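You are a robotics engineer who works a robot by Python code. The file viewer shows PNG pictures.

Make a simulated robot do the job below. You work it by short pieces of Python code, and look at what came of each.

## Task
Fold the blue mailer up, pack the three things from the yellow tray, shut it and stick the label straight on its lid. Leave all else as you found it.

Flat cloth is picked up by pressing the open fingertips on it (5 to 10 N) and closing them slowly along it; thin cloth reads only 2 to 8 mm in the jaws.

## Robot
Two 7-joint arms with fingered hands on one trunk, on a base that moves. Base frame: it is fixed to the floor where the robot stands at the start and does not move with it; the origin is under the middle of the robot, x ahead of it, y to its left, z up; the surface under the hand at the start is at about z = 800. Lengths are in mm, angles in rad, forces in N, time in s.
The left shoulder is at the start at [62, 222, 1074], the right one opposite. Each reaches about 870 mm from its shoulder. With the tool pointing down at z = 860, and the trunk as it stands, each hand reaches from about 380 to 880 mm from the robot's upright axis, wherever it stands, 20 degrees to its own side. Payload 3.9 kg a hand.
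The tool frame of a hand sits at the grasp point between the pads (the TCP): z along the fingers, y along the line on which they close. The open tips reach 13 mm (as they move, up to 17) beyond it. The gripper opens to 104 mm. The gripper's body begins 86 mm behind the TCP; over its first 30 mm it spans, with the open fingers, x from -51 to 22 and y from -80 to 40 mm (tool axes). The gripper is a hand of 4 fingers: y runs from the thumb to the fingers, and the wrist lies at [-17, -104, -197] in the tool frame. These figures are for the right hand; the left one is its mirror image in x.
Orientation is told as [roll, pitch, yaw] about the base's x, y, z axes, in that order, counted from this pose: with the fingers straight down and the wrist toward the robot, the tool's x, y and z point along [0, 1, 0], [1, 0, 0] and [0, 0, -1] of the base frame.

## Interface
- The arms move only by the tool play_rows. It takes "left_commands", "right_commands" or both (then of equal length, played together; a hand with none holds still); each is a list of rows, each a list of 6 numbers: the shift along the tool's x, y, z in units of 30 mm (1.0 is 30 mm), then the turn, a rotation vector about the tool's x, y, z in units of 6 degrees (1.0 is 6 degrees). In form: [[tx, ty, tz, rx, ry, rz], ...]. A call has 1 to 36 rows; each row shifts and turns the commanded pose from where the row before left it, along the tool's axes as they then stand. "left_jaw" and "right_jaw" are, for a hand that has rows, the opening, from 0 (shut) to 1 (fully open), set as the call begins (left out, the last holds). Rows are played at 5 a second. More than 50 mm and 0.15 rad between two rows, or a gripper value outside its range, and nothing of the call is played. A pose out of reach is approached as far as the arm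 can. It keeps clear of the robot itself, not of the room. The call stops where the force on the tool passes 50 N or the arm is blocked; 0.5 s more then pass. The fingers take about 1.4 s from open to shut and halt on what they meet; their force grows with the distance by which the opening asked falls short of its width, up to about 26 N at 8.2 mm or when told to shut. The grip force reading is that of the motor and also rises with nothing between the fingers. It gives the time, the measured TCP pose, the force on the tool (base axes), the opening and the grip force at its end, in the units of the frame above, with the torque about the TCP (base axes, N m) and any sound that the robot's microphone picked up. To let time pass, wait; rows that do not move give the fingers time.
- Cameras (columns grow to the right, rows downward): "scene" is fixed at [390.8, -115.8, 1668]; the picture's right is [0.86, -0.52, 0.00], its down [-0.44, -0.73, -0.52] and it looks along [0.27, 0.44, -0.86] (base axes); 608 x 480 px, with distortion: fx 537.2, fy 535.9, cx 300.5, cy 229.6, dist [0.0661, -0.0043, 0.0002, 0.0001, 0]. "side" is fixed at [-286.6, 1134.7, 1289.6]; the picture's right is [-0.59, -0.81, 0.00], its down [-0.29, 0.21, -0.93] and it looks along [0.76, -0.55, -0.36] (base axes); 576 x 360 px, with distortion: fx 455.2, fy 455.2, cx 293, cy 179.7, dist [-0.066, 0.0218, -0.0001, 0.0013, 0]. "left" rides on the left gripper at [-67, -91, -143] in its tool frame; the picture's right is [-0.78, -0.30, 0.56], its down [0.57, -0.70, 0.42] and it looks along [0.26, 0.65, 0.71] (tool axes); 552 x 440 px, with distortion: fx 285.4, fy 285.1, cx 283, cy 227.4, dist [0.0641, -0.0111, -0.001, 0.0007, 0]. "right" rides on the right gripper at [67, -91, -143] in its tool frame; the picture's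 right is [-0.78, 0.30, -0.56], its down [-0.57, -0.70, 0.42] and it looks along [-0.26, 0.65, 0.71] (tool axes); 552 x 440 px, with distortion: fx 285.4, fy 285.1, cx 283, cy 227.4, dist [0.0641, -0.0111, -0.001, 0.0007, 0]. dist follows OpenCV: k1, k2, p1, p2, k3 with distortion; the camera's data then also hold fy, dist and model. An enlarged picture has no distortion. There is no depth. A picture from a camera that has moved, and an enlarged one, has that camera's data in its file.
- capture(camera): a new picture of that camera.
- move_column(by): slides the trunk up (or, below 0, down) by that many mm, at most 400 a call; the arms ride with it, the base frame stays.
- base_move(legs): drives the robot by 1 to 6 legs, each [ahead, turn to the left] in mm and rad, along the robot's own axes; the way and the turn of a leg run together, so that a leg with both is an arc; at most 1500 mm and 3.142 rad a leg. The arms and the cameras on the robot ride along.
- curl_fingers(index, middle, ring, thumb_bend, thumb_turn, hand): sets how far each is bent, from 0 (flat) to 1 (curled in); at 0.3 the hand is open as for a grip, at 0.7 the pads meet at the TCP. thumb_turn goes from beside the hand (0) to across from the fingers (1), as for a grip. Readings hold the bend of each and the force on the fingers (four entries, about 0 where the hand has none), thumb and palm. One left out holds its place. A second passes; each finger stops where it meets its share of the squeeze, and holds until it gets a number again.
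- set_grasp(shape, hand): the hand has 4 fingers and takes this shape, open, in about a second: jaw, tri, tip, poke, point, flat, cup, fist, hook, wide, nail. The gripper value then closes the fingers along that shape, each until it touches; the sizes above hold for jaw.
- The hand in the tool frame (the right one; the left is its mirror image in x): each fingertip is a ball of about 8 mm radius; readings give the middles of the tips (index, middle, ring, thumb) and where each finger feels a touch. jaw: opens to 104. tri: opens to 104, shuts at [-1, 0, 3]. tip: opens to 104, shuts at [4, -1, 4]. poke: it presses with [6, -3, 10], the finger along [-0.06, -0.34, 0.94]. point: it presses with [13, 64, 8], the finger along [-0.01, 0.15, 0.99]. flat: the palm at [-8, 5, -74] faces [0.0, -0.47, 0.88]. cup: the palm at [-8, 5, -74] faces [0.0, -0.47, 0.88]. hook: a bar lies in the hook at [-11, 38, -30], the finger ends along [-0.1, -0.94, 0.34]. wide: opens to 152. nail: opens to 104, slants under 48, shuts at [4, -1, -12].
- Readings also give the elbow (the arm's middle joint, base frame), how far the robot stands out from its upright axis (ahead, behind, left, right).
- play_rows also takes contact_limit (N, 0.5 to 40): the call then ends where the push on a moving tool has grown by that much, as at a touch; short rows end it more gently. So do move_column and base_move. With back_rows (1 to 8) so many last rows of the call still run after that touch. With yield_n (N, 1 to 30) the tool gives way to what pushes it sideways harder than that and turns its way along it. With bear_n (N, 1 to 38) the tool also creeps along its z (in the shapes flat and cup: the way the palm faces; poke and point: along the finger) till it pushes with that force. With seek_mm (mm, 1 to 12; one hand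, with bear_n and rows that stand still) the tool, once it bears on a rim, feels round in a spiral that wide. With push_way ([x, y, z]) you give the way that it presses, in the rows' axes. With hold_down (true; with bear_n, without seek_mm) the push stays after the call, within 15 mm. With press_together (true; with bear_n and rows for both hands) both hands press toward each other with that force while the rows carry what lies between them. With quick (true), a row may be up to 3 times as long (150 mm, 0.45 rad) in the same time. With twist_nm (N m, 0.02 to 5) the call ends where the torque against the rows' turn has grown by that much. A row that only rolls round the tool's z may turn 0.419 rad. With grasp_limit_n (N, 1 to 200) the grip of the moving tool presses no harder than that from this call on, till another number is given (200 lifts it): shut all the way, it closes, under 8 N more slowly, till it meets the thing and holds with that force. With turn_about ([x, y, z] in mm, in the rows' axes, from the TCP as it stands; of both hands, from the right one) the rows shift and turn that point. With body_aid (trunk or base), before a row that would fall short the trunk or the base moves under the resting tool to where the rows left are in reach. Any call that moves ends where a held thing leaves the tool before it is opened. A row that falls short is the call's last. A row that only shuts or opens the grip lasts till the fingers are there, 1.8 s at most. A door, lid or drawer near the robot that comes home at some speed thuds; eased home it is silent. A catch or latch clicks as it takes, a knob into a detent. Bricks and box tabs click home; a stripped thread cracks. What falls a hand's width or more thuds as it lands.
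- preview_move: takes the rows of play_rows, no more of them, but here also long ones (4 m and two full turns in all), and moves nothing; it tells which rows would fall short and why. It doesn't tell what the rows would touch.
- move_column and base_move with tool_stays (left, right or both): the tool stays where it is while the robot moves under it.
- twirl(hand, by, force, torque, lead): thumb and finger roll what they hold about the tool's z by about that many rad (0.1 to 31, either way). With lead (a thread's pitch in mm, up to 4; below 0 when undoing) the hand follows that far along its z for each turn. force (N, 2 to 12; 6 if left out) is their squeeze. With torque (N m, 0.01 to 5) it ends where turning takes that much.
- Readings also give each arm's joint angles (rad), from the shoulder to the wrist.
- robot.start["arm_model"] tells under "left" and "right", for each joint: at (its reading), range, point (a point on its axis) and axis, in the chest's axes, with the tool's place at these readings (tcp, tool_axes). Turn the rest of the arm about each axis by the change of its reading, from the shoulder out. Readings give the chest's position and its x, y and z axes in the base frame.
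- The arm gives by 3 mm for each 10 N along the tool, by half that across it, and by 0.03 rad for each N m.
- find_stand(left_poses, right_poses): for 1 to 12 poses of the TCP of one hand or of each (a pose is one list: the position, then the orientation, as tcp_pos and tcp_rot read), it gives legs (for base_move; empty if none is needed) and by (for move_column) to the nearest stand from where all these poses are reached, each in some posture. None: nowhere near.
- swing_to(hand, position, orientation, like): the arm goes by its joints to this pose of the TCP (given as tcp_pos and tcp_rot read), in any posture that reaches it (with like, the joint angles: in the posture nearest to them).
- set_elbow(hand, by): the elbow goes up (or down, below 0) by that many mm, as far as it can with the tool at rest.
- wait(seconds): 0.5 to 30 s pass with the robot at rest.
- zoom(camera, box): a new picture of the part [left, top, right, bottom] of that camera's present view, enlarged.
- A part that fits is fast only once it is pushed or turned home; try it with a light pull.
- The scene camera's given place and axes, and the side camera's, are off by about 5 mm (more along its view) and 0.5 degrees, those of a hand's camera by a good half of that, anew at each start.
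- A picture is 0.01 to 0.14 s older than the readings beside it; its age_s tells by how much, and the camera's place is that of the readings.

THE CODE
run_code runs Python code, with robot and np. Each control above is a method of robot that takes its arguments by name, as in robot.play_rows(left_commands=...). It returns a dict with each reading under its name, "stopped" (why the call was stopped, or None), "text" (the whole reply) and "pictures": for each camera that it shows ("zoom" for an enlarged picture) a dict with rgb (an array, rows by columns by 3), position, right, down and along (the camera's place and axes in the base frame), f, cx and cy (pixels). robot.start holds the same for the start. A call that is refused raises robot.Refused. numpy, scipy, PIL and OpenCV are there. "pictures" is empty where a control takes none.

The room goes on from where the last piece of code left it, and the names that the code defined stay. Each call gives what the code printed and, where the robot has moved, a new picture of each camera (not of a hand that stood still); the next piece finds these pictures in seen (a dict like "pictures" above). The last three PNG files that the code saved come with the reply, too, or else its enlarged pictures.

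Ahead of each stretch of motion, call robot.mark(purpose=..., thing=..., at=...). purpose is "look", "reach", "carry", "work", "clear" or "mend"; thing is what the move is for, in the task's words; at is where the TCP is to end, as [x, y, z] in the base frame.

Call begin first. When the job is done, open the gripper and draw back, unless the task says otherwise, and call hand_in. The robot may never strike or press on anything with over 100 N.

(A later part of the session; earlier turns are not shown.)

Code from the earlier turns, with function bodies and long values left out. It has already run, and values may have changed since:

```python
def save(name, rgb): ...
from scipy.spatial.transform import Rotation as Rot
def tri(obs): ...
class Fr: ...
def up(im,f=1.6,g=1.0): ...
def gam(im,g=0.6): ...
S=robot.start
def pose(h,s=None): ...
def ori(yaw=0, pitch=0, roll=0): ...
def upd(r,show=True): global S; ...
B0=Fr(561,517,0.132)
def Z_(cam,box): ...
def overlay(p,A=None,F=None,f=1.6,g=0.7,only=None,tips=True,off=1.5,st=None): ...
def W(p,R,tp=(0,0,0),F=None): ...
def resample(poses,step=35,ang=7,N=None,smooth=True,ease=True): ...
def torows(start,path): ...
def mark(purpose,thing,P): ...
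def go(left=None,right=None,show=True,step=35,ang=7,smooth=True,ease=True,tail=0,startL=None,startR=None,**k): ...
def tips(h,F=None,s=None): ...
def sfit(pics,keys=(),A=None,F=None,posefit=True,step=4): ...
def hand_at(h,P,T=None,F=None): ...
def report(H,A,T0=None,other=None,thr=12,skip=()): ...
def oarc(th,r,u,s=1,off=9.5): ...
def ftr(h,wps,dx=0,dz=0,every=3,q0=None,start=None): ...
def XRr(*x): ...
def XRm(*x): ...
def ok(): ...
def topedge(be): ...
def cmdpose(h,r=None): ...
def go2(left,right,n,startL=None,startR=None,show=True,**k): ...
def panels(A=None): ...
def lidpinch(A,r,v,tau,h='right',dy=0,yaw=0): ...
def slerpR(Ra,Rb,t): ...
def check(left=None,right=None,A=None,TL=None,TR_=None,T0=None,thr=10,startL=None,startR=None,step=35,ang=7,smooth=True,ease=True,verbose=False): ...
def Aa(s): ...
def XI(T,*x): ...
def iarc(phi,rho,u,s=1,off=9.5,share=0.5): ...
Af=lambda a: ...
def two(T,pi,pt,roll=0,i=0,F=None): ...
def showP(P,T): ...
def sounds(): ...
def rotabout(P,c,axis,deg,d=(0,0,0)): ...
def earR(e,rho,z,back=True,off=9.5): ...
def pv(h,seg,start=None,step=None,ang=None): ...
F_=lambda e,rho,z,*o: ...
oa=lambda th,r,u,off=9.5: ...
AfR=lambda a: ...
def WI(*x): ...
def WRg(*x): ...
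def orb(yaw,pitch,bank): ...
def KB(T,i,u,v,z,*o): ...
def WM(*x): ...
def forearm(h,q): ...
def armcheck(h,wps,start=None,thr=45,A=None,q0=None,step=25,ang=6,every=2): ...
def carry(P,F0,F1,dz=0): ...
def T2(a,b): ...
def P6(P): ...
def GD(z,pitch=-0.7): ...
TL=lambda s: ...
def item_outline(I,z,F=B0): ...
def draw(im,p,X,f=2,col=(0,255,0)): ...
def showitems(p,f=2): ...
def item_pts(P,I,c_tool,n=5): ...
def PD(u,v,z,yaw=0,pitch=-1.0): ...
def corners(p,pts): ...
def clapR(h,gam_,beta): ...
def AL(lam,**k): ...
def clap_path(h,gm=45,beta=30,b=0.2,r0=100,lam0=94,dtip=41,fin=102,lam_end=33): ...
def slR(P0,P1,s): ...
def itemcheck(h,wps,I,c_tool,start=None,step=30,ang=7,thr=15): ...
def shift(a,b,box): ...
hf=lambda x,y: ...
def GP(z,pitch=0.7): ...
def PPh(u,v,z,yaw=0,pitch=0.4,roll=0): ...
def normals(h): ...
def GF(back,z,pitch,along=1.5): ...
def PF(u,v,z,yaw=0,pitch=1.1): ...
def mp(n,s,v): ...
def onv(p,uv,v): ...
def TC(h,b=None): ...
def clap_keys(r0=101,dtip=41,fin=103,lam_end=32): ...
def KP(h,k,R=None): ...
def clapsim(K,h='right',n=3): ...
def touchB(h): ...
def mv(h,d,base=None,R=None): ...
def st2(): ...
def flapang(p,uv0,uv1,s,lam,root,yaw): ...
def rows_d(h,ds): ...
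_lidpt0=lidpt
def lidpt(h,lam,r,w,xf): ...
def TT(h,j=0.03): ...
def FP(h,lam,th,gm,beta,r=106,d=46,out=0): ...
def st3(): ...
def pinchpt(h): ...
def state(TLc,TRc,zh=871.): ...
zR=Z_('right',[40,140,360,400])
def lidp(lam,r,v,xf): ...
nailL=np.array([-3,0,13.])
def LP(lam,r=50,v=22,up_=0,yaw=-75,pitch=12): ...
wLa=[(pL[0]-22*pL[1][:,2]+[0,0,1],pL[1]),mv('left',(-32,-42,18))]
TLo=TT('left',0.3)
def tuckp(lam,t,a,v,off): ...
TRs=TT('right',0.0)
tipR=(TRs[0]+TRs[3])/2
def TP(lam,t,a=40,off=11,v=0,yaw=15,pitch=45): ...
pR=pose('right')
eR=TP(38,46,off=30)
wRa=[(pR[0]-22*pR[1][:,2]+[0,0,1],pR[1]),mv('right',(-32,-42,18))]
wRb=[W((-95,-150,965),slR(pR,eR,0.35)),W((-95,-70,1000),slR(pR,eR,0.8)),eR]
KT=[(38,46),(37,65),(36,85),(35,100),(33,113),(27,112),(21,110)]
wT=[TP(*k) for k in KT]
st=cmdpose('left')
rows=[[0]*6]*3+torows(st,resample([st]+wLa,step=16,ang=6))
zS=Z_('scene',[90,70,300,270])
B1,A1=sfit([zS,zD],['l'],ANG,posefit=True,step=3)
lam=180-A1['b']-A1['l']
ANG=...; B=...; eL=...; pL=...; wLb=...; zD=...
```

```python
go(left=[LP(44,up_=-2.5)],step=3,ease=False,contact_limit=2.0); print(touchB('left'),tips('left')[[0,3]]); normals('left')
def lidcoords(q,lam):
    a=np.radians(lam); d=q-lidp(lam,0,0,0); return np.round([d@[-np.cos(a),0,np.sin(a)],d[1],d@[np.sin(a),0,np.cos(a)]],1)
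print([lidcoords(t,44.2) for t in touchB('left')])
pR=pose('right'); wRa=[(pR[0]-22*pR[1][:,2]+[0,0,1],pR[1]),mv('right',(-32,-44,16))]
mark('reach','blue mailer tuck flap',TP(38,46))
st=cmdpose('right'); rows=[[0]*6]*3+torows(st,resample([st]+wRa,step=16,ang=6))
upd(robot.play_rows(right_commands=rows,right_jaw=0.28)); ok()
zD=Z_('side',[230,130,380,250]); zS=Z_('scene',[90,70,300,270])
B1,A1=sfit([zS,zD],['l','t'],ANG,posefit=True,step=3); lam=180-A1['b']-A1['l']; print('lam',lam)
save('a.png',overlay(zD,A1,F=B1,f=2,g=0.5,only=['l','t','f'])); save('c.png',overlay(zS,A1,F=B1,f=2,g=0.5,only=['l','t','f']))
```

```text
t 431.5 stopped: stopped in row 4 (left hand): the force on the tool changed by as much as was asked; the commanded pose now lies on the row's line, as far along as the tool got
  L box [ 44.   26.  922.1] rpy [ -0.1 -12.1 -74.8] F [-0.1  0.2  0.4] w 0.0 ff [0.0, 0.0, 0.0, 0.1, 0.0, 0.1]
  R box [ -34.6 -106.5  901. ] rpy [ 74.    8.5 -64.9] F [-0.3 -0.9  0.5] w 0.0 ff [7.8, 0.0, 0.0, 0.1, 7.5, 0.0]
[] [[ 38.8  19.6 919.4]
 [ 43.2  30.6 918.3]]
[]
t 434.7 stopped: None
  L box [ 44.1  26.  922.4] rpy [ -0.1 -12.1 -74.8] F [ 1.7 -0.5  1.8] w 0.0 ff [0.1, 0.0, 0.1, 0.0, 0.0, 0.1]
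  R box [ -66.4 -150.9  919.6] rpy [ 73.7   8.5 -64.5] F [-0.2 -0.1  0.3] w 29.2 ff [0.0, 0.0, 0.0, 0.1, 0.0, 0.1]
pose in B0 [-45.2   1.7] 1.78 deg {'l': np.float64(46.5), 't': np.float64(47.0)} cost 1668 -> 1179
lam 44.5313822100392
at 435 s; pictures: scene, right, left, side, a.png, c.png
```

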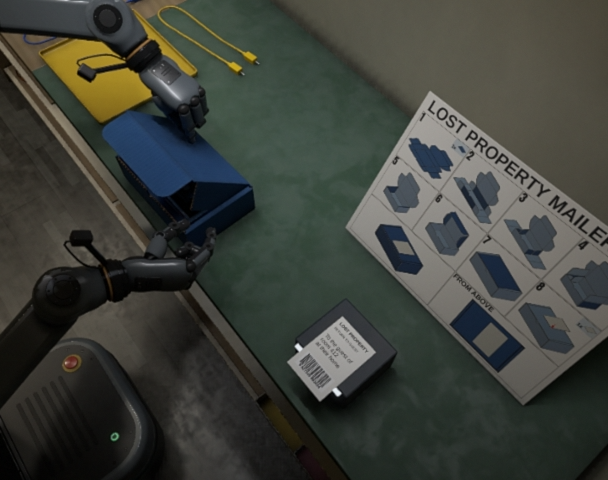

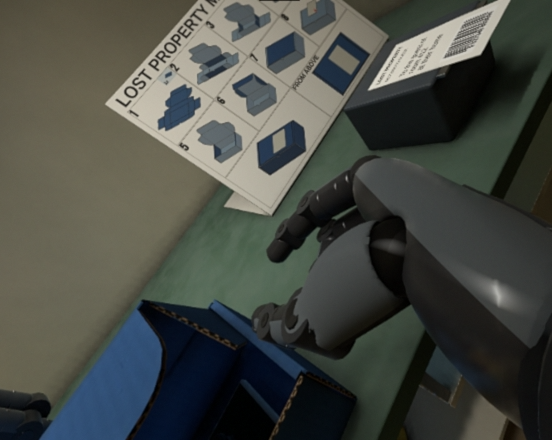

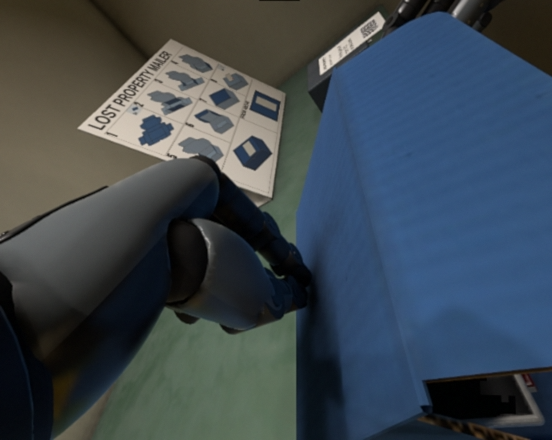

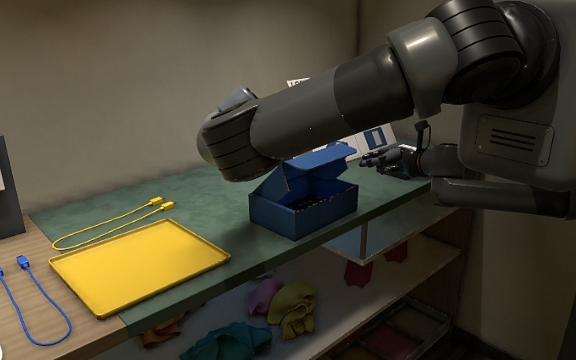

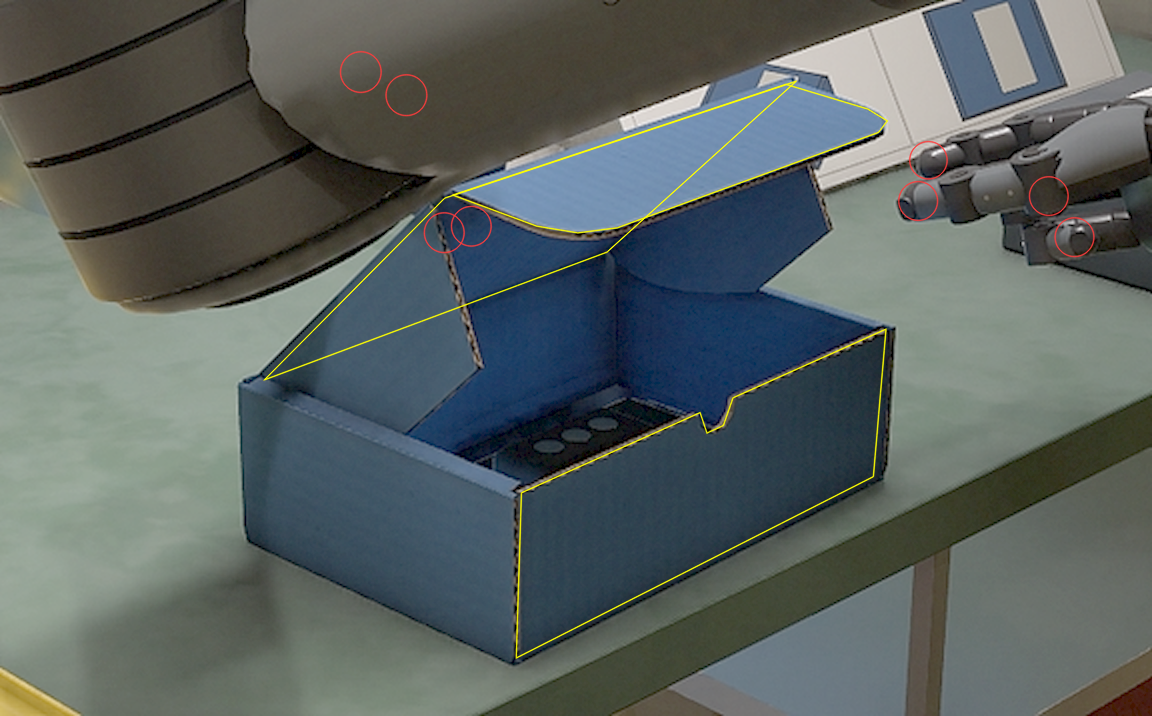

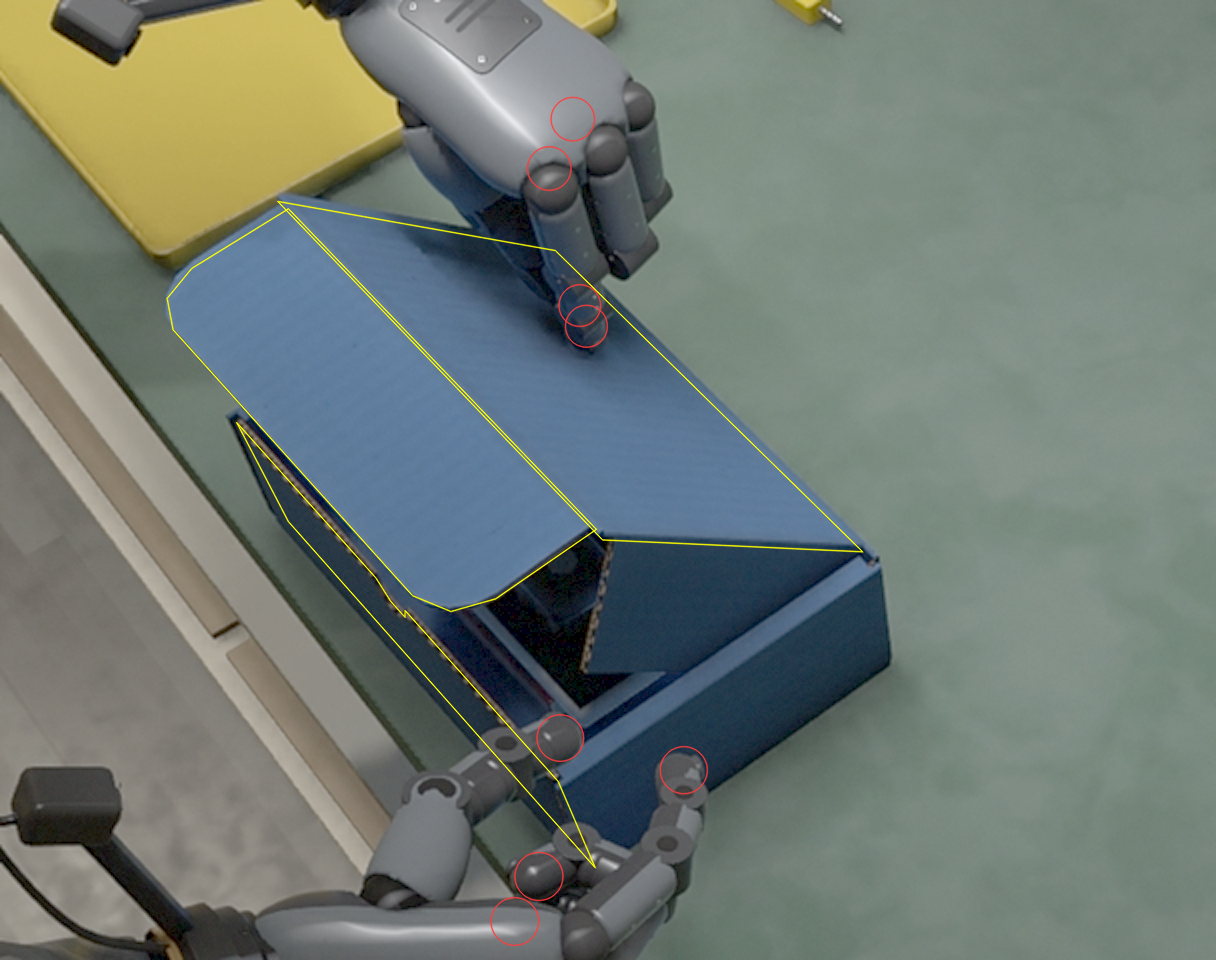

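```python
B=Fr(*B0.w(np.array([-44.0,1.2,0.]))[:2],B0.th+np.radians(1.4)); ANG.update(l=46.5,t=47,dL=90,dR=90,f=89)
def TP(lam,t,a=40,off=11,v=12,yaw=12,pitch=45): return W(tuckp(lam,t,a,v,off),ori(yaw,pitch,0),tipR)
KT=[dict(lam=36,t=47,off=13,pitch=42),dict(lam=36,t=65,off=11,pitch=48),dict(lam=35,t=85,off=10,pitch=57),dict(lam=34,t=100,off=10,pitch=64),dict(lam=33,t=112,off=11,pitch=70),dict(lam=27,t=110,off=11,pitch=72,a=38),dict(lam=21,t=108,off=11,pitch=72,a=36)]
wT=[TP(**k) for k in KT]
for k,P in zip(KT,wT): print(k['lam'],k['t'],B.l(P[0]).round(),tuckp(k['lam'],k['t'],61.5,0,0).round(),report(hand_at('right',P,TRs),AL(k['lam'],t=k['t']),other=hand_at('left',LP(k['lam']),TT('left',0)),thr=12))
pR=pose('right'); eR=TP(36,47,off=26,pitch=42)
wRb=[W((-95,-145,965),slR(pR,eR,0.3)),W((-98,-65,1000),slR(pR,eR,0.8)),eR]
wLd=[LP(44.5,r=52,up_=0),LP(40,r=50.5),LP(36,r=49.5)]
check(right=wRb,A=AL(44),TR_=TT('right',0.1),thr=14,step=28,ang=7)
pv('right',wRb+wT,step=25,ang=6); ftr('right',wRb+wT,every=2); armcheck('right',wRb+wT)
```

```text
36 47 [-84.   7. 962.] [-102.    0.  943.] t[thT -0 th3 2 th2 8 idxT 8]
36 65 [-83.   7. 947.] [-95.   0. 924.] t[thT -1 th3 3 idxT 4 idx3 9]
35 85 [-78.   7. 930.] [-82.   0. 905.] t[thT -0 idxT 2 th3 5 idx3 6]
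34 100 [-71.   7. 919.] [-69.   0. 894.] t[idxT 0 thT 1 idx3 4 th3 6]
33 112 [-66.   7. 912.] [-57.   0. 888.] t[idxT 0 thT 3 idx3 3 th3 8]
27 110 [-71.   7. 900.] [-60.   0. 874.] f[th3 10 thT 12 th2 12] t[idxT -0 idx3 3 thT 3 idx2 8]
21 108 [-74.   7. 887.] [-62.   0. 860.] f[thT -1 th3 -1 th2 9] l[idx2 11] t[idxT -1 idx3 2 thT 3 idx2 7]
13 L:  | R: t[thT 6 th3 11]
14 L:  | R: t[thT -2 th3 4 idxT 9]
15 L:  | R: t[thT -4 th3 1 idxT 5 idx3 10]
16 rows
23 every row is in reach
dx 0 dz 0 maxerr 0 max joint step 0.27
  q4  2.1  2.1  2.2  2.3  2.3  2.3  2.3  2.2  2.1  1.9  1.6
  q5 -1.1 -1.1 -1.1 -1.1 -1.0 -1.0 -0.9 -0.9 -1.1 -1.6 -1.9
  q6 -0.5 -0.5 -0.6 -0.6 -0.6 -0.7 -0.8 -0.9 -0.8 -0.7 -0.9
  q7  2.5  2.4  2.2  2.1  1.9  1.6  1.4  1.3  1.4  1.9  2.3
at 435 s; pictures: scene, side
```

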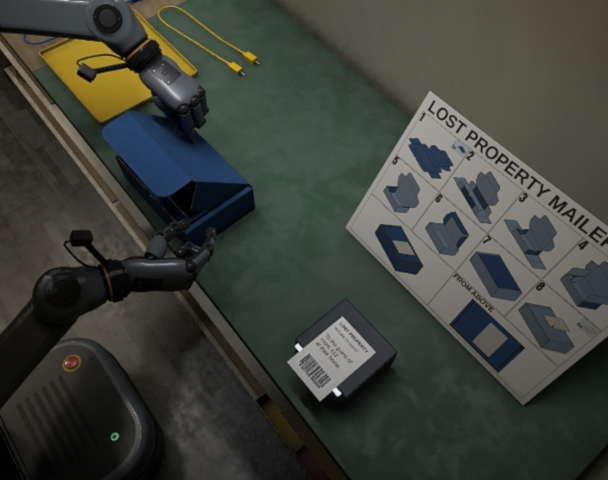

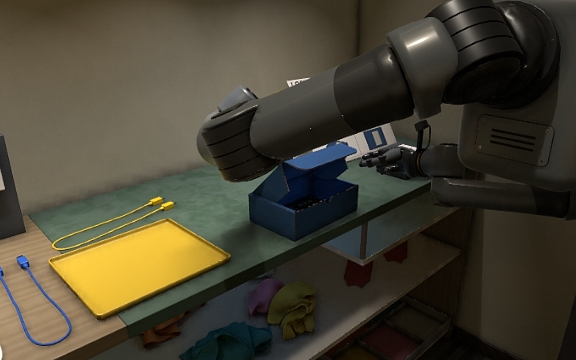

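```python
def both(l,r,**k):
    n=max(len(l),len(r)); return upd(robot.play_rows(left_commands=l+[[0]*6]*(n-len(l)),right_commands=r+[[0]*6]*(n-len(r)),**k))
sl,sr=pose('left'),pose('right')
rl=torows(sl,resample([sl]+wLd,step=2.2,ang=3,ease=False)); rr=torows(sr,resample([sr]+wRb,step=28,ang=7))
print(len(rl),len(rr))
mark('work','blue mailer lid',wT[0])
both(rl,rr+[[0]*6]*2,right_jaw=0.0,grasp_limit_n=12); ok()
print(touchB('left'),np.round(np.array(S['left_mean force'])@B.R,1),tips('right')[[0,3]])
zD=Z_('side',[230,130,380,250]); zS=Z_('scene',[90,70,300,270])
B1,A1=sfit([zS,zD],['l','t'],AL(36),posefit=True,step=3); lam=180-A1['b']-A1['l']; print('lam',lam)
save('a.png',overlay(zD,A1,F=B1,f=2,g=0.5,only=['l','t','f'])); save('c.png',overlay(zS,A1,F=B1,f=2,g=0.5,only=['l','t','f']))
```

```text
6 16
t 438.4 stopped: None
  L box [ 39.9  24.5 914.4] rpy [  0.3 -12.2 -75. ] F [0.2 0.1 4.3] w 0.0 ff [0.1, 0.1, 0.1, 0.1, 0.0, 0.1]
  R box [-87.4   9.7 972.7] rpy [ -0.  -41.9  11.5] F [-0.   0.5  0.5] w 0.0 ff [0.0, 0.0, 0.0, 0.0, 0.0, 0.0]
[] [ 1.3 -0.6  4.3] [[-84.8  17.6 970.7]
 [-87.5   6.6 969.2]]
pose in B0 [-47.5   3.5] 2.16 deg {'l': np.float64(54.5), 't': np.float64(48.3)} cost 2571 -> 1153
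lam 36.53901791064032
at 438 s; pictures: scene, right, left, side, a.png, c.png
```

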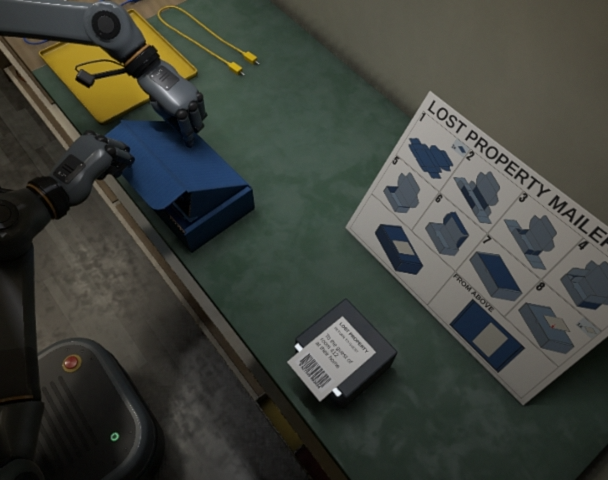

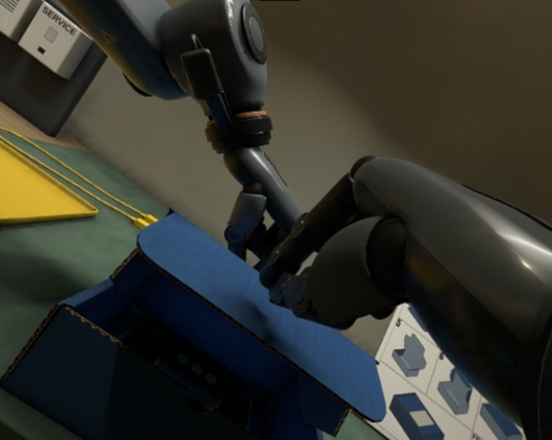

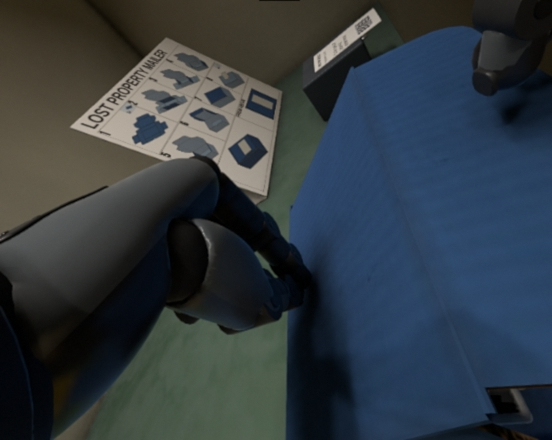

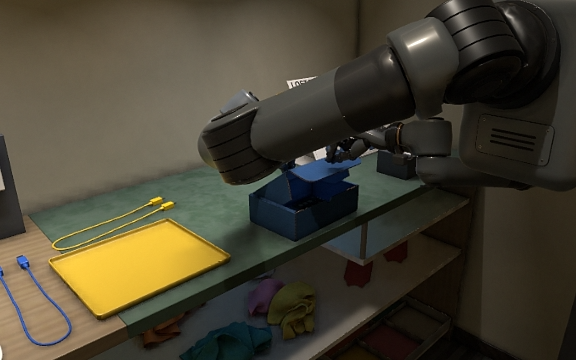

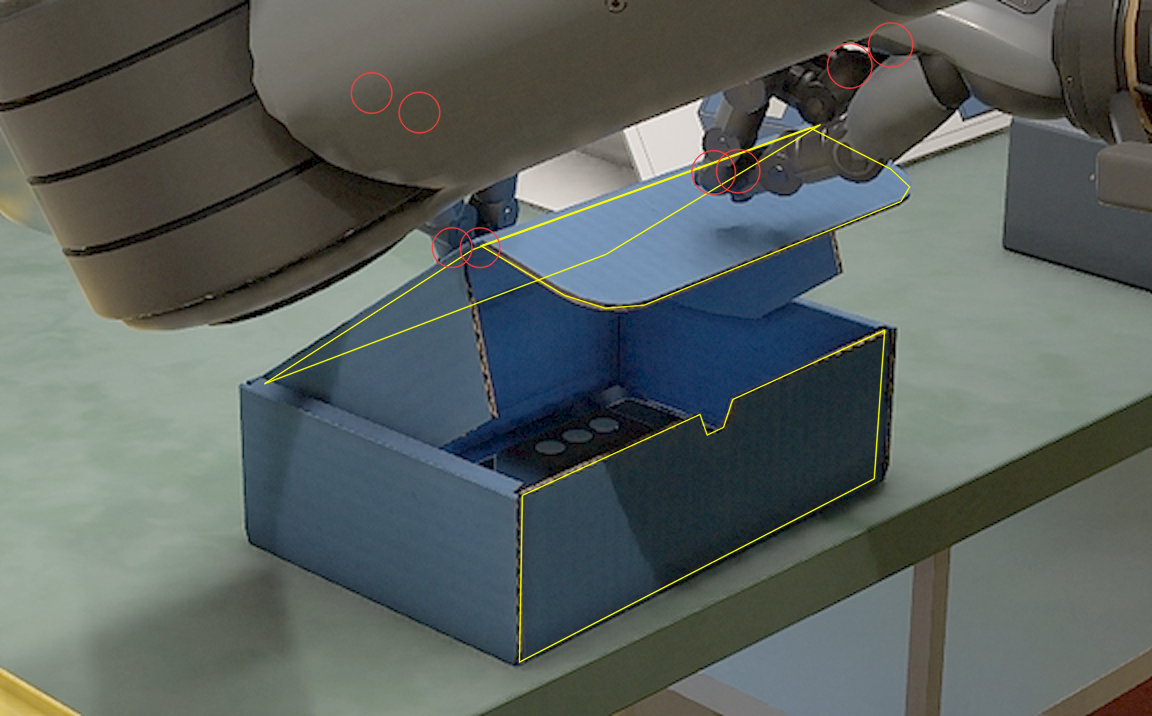

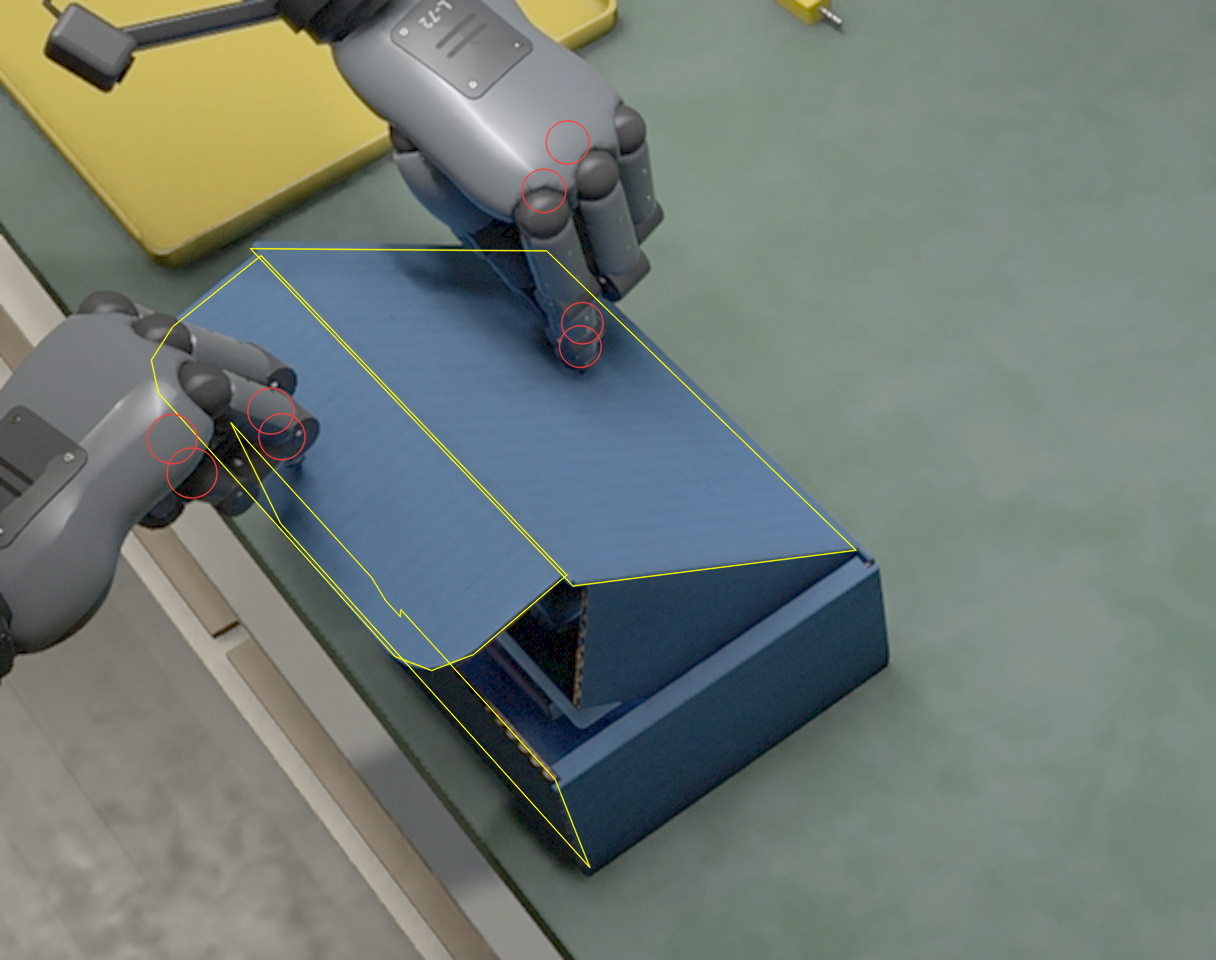

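```python
B=Fr(*B0.w(np.array([-45.0,1.8,0.]))[:2],B0.th+np.radians(1.6))
KT=[dict(lam=36.5,t=48,off=13,pitch=43,a=46),dict(lam=36.5,t=65,off=11,pitch=48,a=45),dict(lam=36,t=85,off=10,pitch=57,a=43),dict(lam=35,t=100,off=10,pitch=64,a=41),dict(lam=34,t=112,off=11,pitch=70,a=40)]
wT=[TP(**k) for k in KT]
sr=pose('right'); rr=torows(sr,resample([sr]+wT,step=7,ang=3.5))
sl=cmdpose('left'); n=len(rr); dl=(LP(33.5,r=49)[0]-LP(36,r=49.5)[0])
rl=[[0.]*6]*(n-6)+[[float(x) for x in np.r_[sl[1].T@dl/6/30,0,0,0]]]*6
mark('work','blue mailer tuck flap',wT[-1])
both(rl,rr+[[0]*6]*2); 
for h in('left','right'): print(h,touchB(h),np.round(np.array(S[h+'_mean force'])@B.R,1),tips(h)[[0,3]].tolist())
zD=Z_('side',[230,130,380,250]); zS=Z_('scene',[90,70,300,270])
B1,A1=sfit([zS,zD],['l','t'],AL(33,t=108),posefit=True,step=3); lam=180-A1['b']-A1['l']; print('lam',lam)
save('a.png',overlay(zD,A1,F=B1,f=2,g=0.5,only=['l','t','f'])); save('c.png',overlay(zS,A1,F=B1,f=2,g=0.5,only=['l','t','f']))
```

```text
t 441.3 stopped: None
  L box [ 39.5  23.9 912.2] rpy [  0.4 -12.  -75.2] F [1.8 0.3 2.4] w 0.0 ff [0.0, 0.1, 0.0, 0.0, 0.0, 0.0]
  R box [-65.8   5.5 914. ] rpy [  0.  -70.2  12. ] F [-3.7 -2.   1.9] w 0.0 ff [0.0, 0.1, 0.0, 0.1, 0.0, 0.0]
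left [] [1.5 0.3 3.1] [[34.0, 18.4, 909.4], [41.7, 27.3, 909.4]]
right [] [-3.8 -2.2  1.4] [[-64.0, 12.6, 913.4], [-65.0, 1.2, 911.8]]
pose in B0 [-43.5   3.4] 2.33 deg {'l': np.float64(59.4), 't': np.float64(107.9)} cost 2418 -> 1487
lam 31.625054714082097
at 441 s; pictures: scene, right, side, a.png, c.png
```

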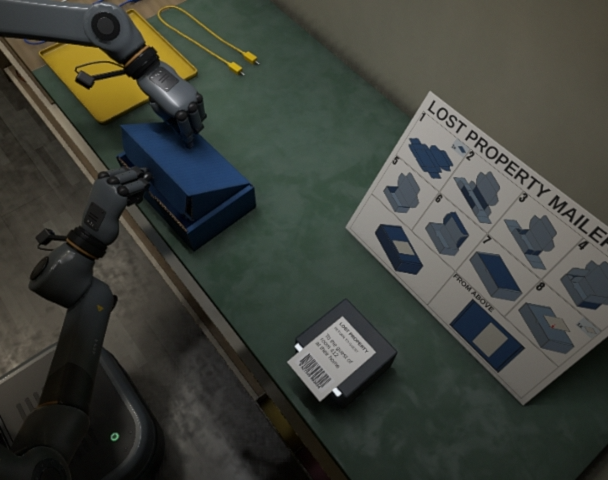

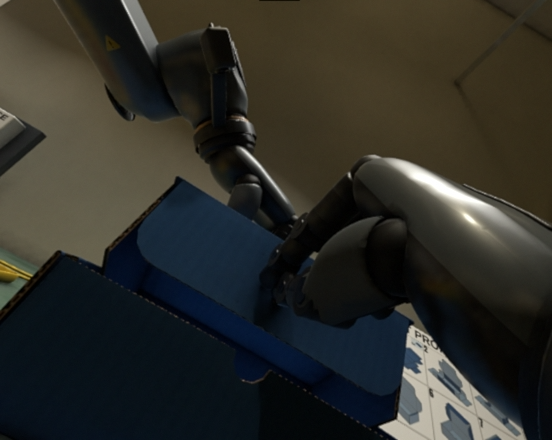

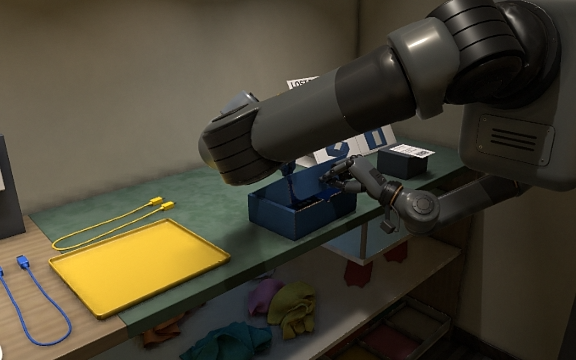

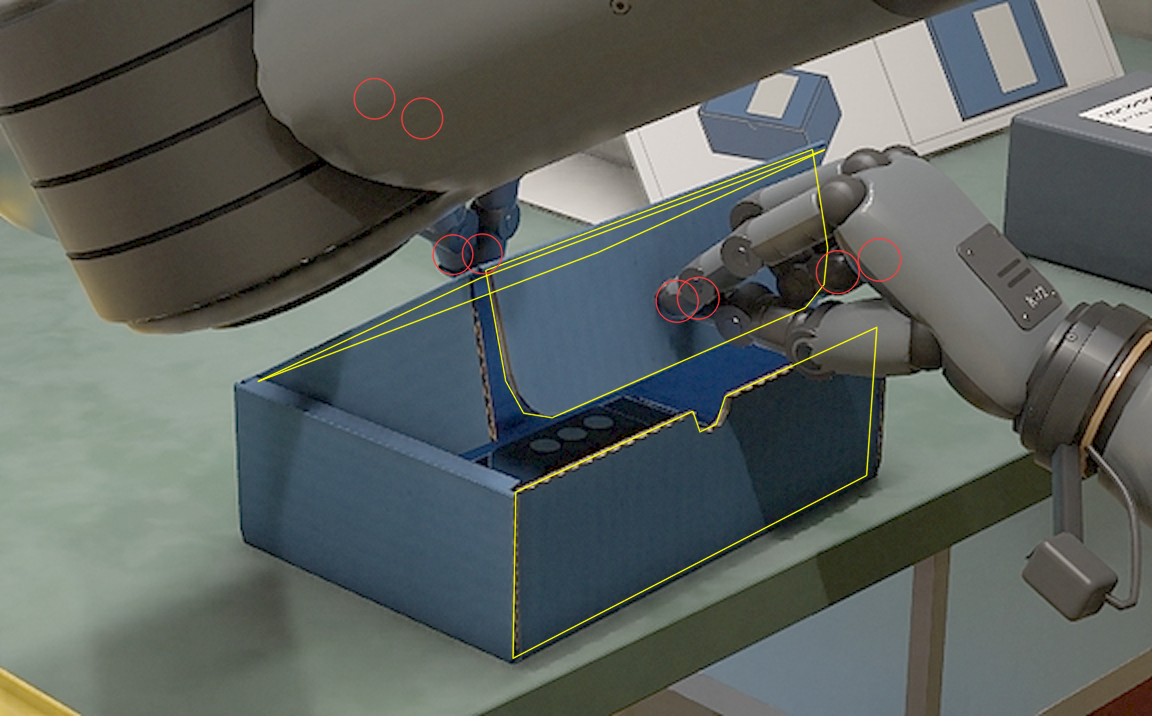

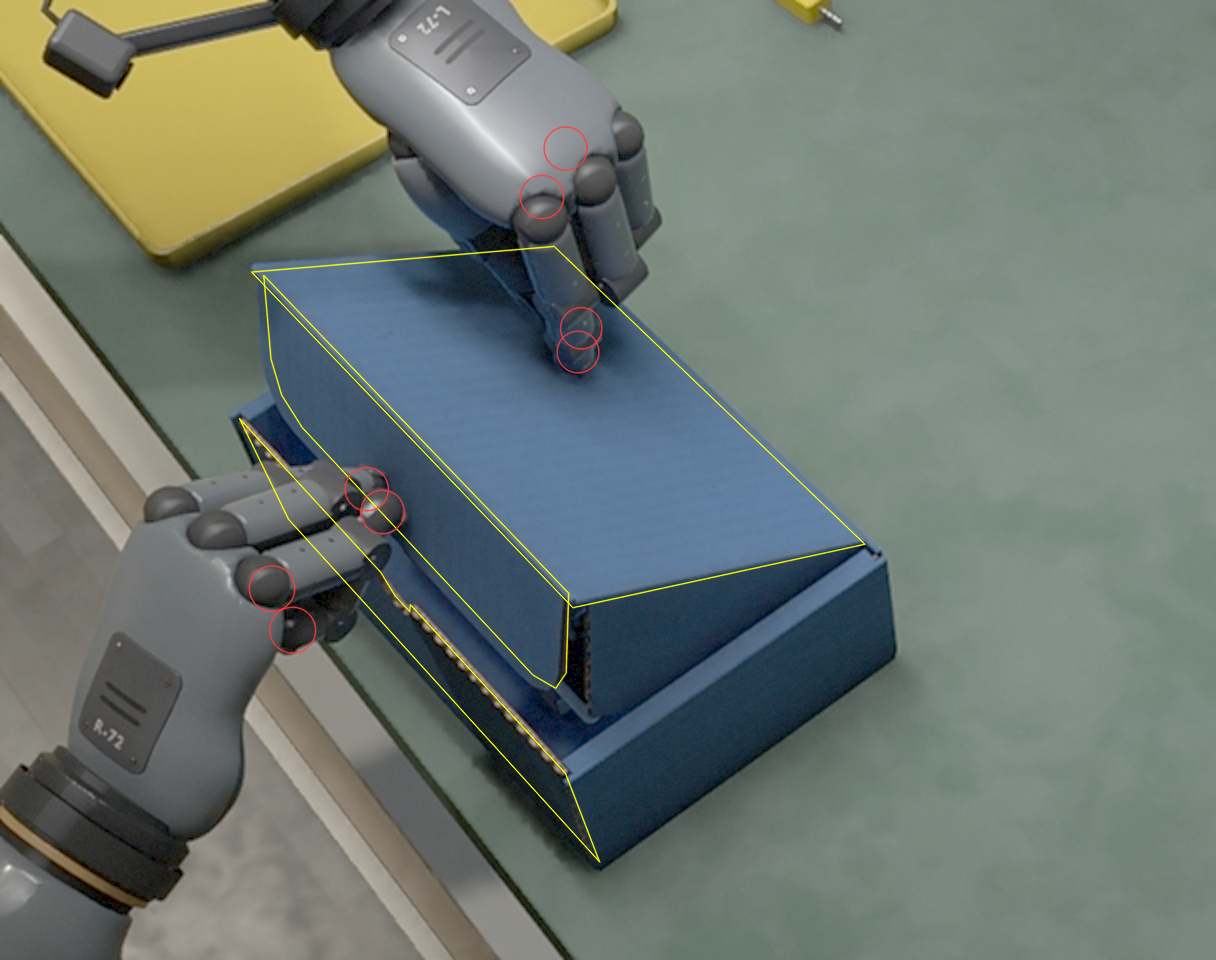

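```python
B,ANG=B1,A1; lam0=lam
hg=lidp(lam0,0,0,0)
def swing(q,dlam):
    return hg+Rot.from_euler('y',dlam,degrees=True).as_matrix()@(q-hg)*np.array([1,1,1.])
qL=tips('left')[[0,3]].mean(0); qR=tips('right')[[0,3]].mean(0)
print(swing(np.array([-47,0,945.]),-11))
def rows_pts(h,pts,q0):
    R=pose(h)[1]; P=np.array([q0]+list(pts)); return [[float(x) for x in np.r_[R.T@(B.R@d)/30,0,0,0]] for d in np.diff(P,axis=0)]
n=8; ss=np.arange(1,n+1)/n
ptsL=[swing(qL,-12.5*s) for s in ss]; ptsR=[swing(qR,-11*s)+np.array([1.0,0,3.5])*s for s in ss]
print(ptsL[-1].round(1),ptsR[-1].round(1))
if ptsR[-1][2]<qR[2] and ptsR[-1][2]>884:
    both(rows_pts('left',ptsL,qL),rows_pts('right',ptsR,qR)+[[0]*6]*2)
for h in('left','right'): print(h,np.round(np.array(S[h+'_mean force'])@B.R,1),tips(h)[[0,3]].tolist())
zD=Z_('side',[230,130,380,250]); zS=Z_('scene',[90,70,300,270])
B1,A1=sfit([zS,zD],['l','t'],AL(21,t=106),posefit=True,step=3); lam=180-A1['b']-A1['l']; print('lam',lam)
save('a.png',overlay(zD,A1,F=B1,f=2,g=0.5,only=[])); save('c.png',overlay(zS,A1,F=B1,f=2,g=0.5,only=['l','t','f']))
```

```text
[-59.042   0.    920.445]
[ 29.   20.8 900.3] [-70.5   6.2 888.5]
t 443.8 stopped: None
  L box [ 31.9  23.2 903.4] rpy [  0.5 -12.1 -75.9] F [ 3.  -1.5  2.8] w 0.0 ff [0.0, 0.0, 0.0, 0.1, 0.0, 0.1]
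  R box [-73.1   5.4 890. ] rpy [  0.2 -70.2  11.5] F [-5.1  0.4  0.4] w 0.0 ff [9.0, 0.0, 0.0, 0.1, 0.1, 0.0]
left [ 3.7 -0.5  3.4] [[26.3, 17.8, 900.6], [34.2, 26.6, 900.6]]
right [-3.9 -0.5  0.1] [[-71.9, 13.1, 890.0], [-71.6, 2.6, 882.4]]
pose in B0 [-43.3   3.7] 2.20 deg {'l': np.float64(70.0), 't': np.float64(109.5)} cost 1268 -> 1237
lam 21.003424440805986
at 444 s; pictures: scene, right, left, side, a.png, c.png
```

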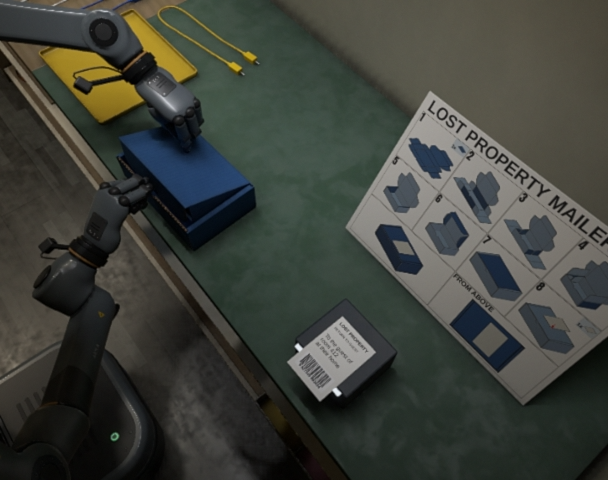

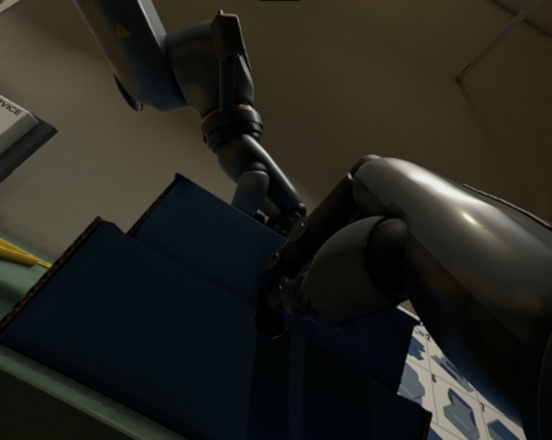

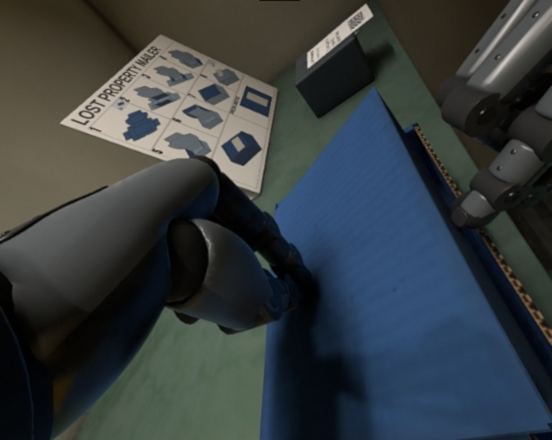

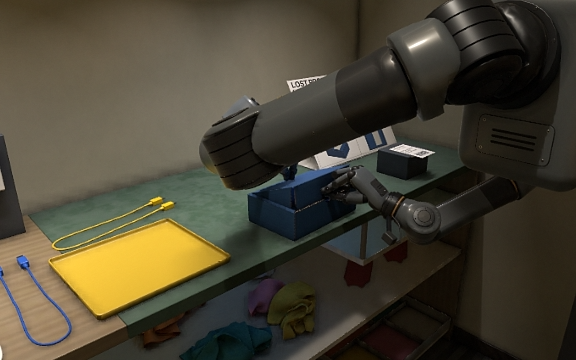

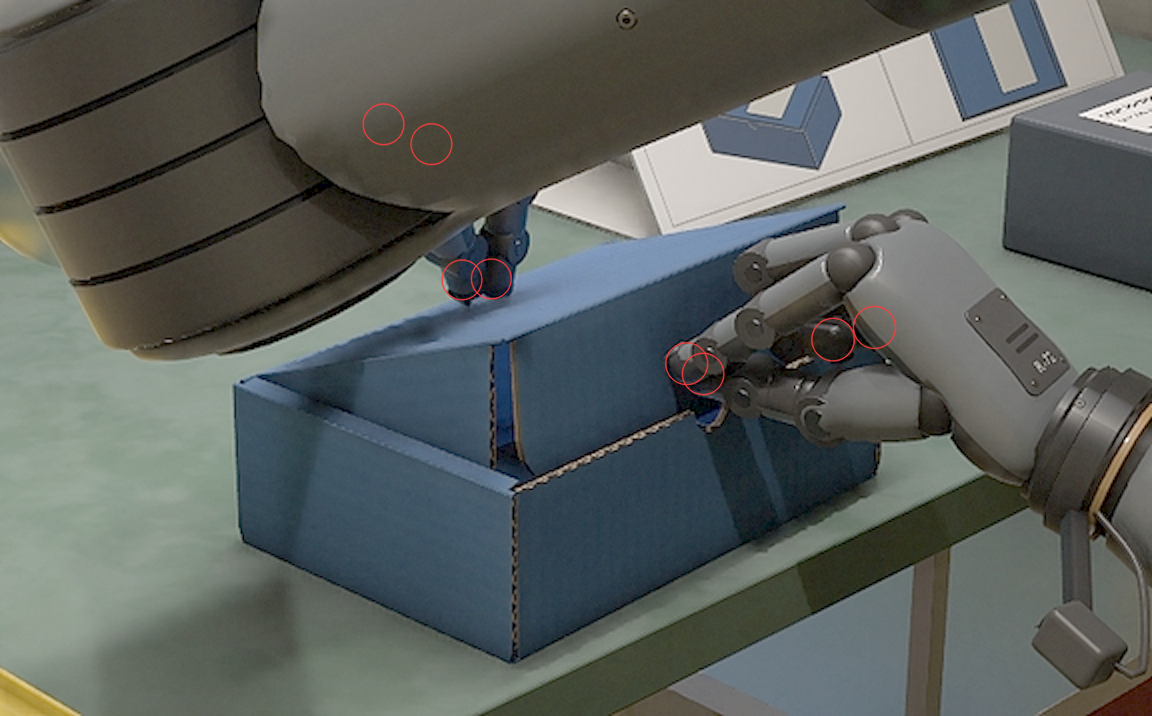

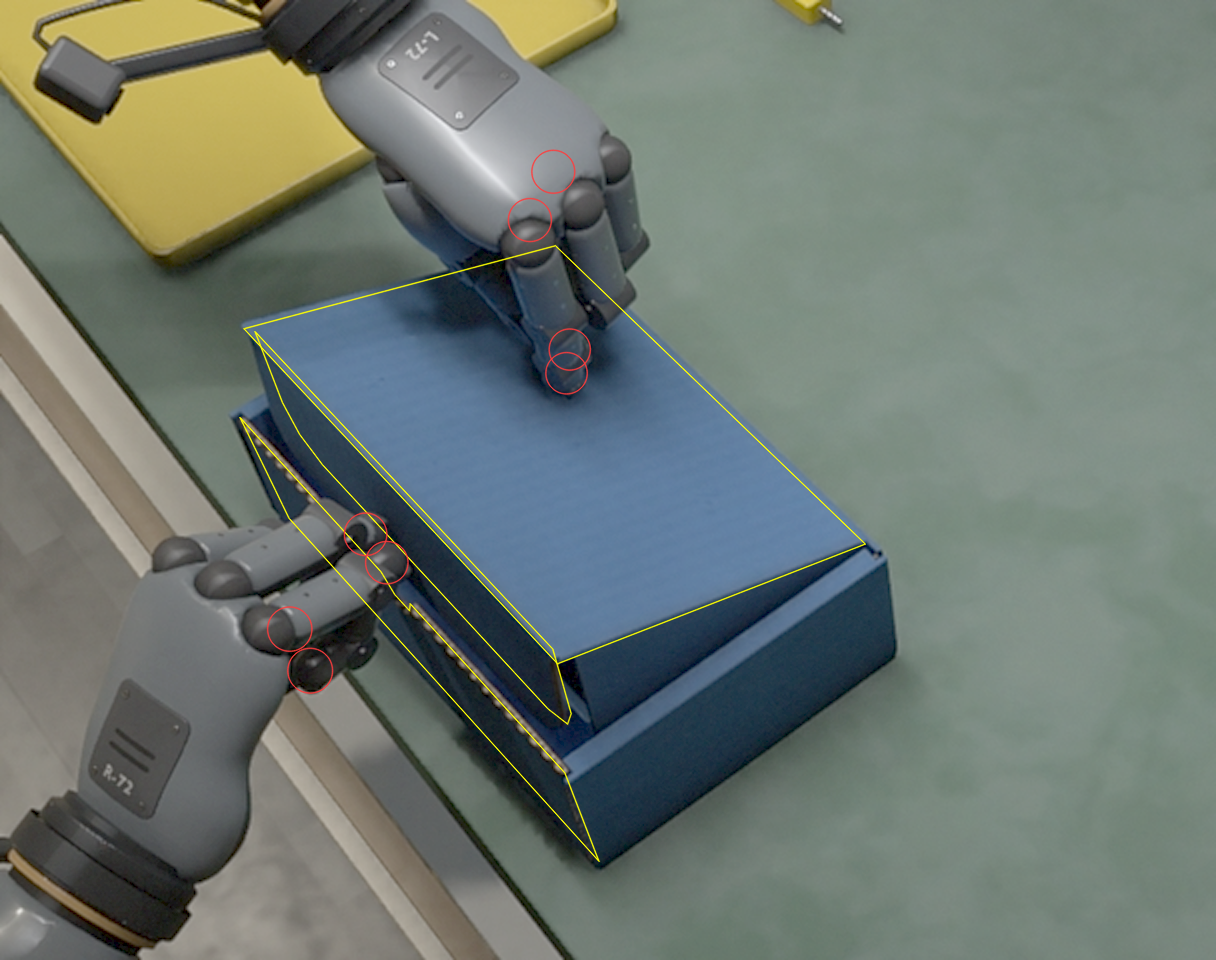

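```python
B,ANG=B1,A1
zLab=Z_('scene',[265,290,410,412]); zLd=Z_('side',[365,130,450,183]); zBo=Z_('scene',[430,240,608,400])
save('a.png',gam(up(zLab['rgb'],2),0.7)); save('b.png',gam(up(zLd['rgb'],2),0.7)); save('c.png',gam(up(zBo['rgb'],2),0.7))
```

```text
at 447 s; pictures: a.png, b.png, c.png
```

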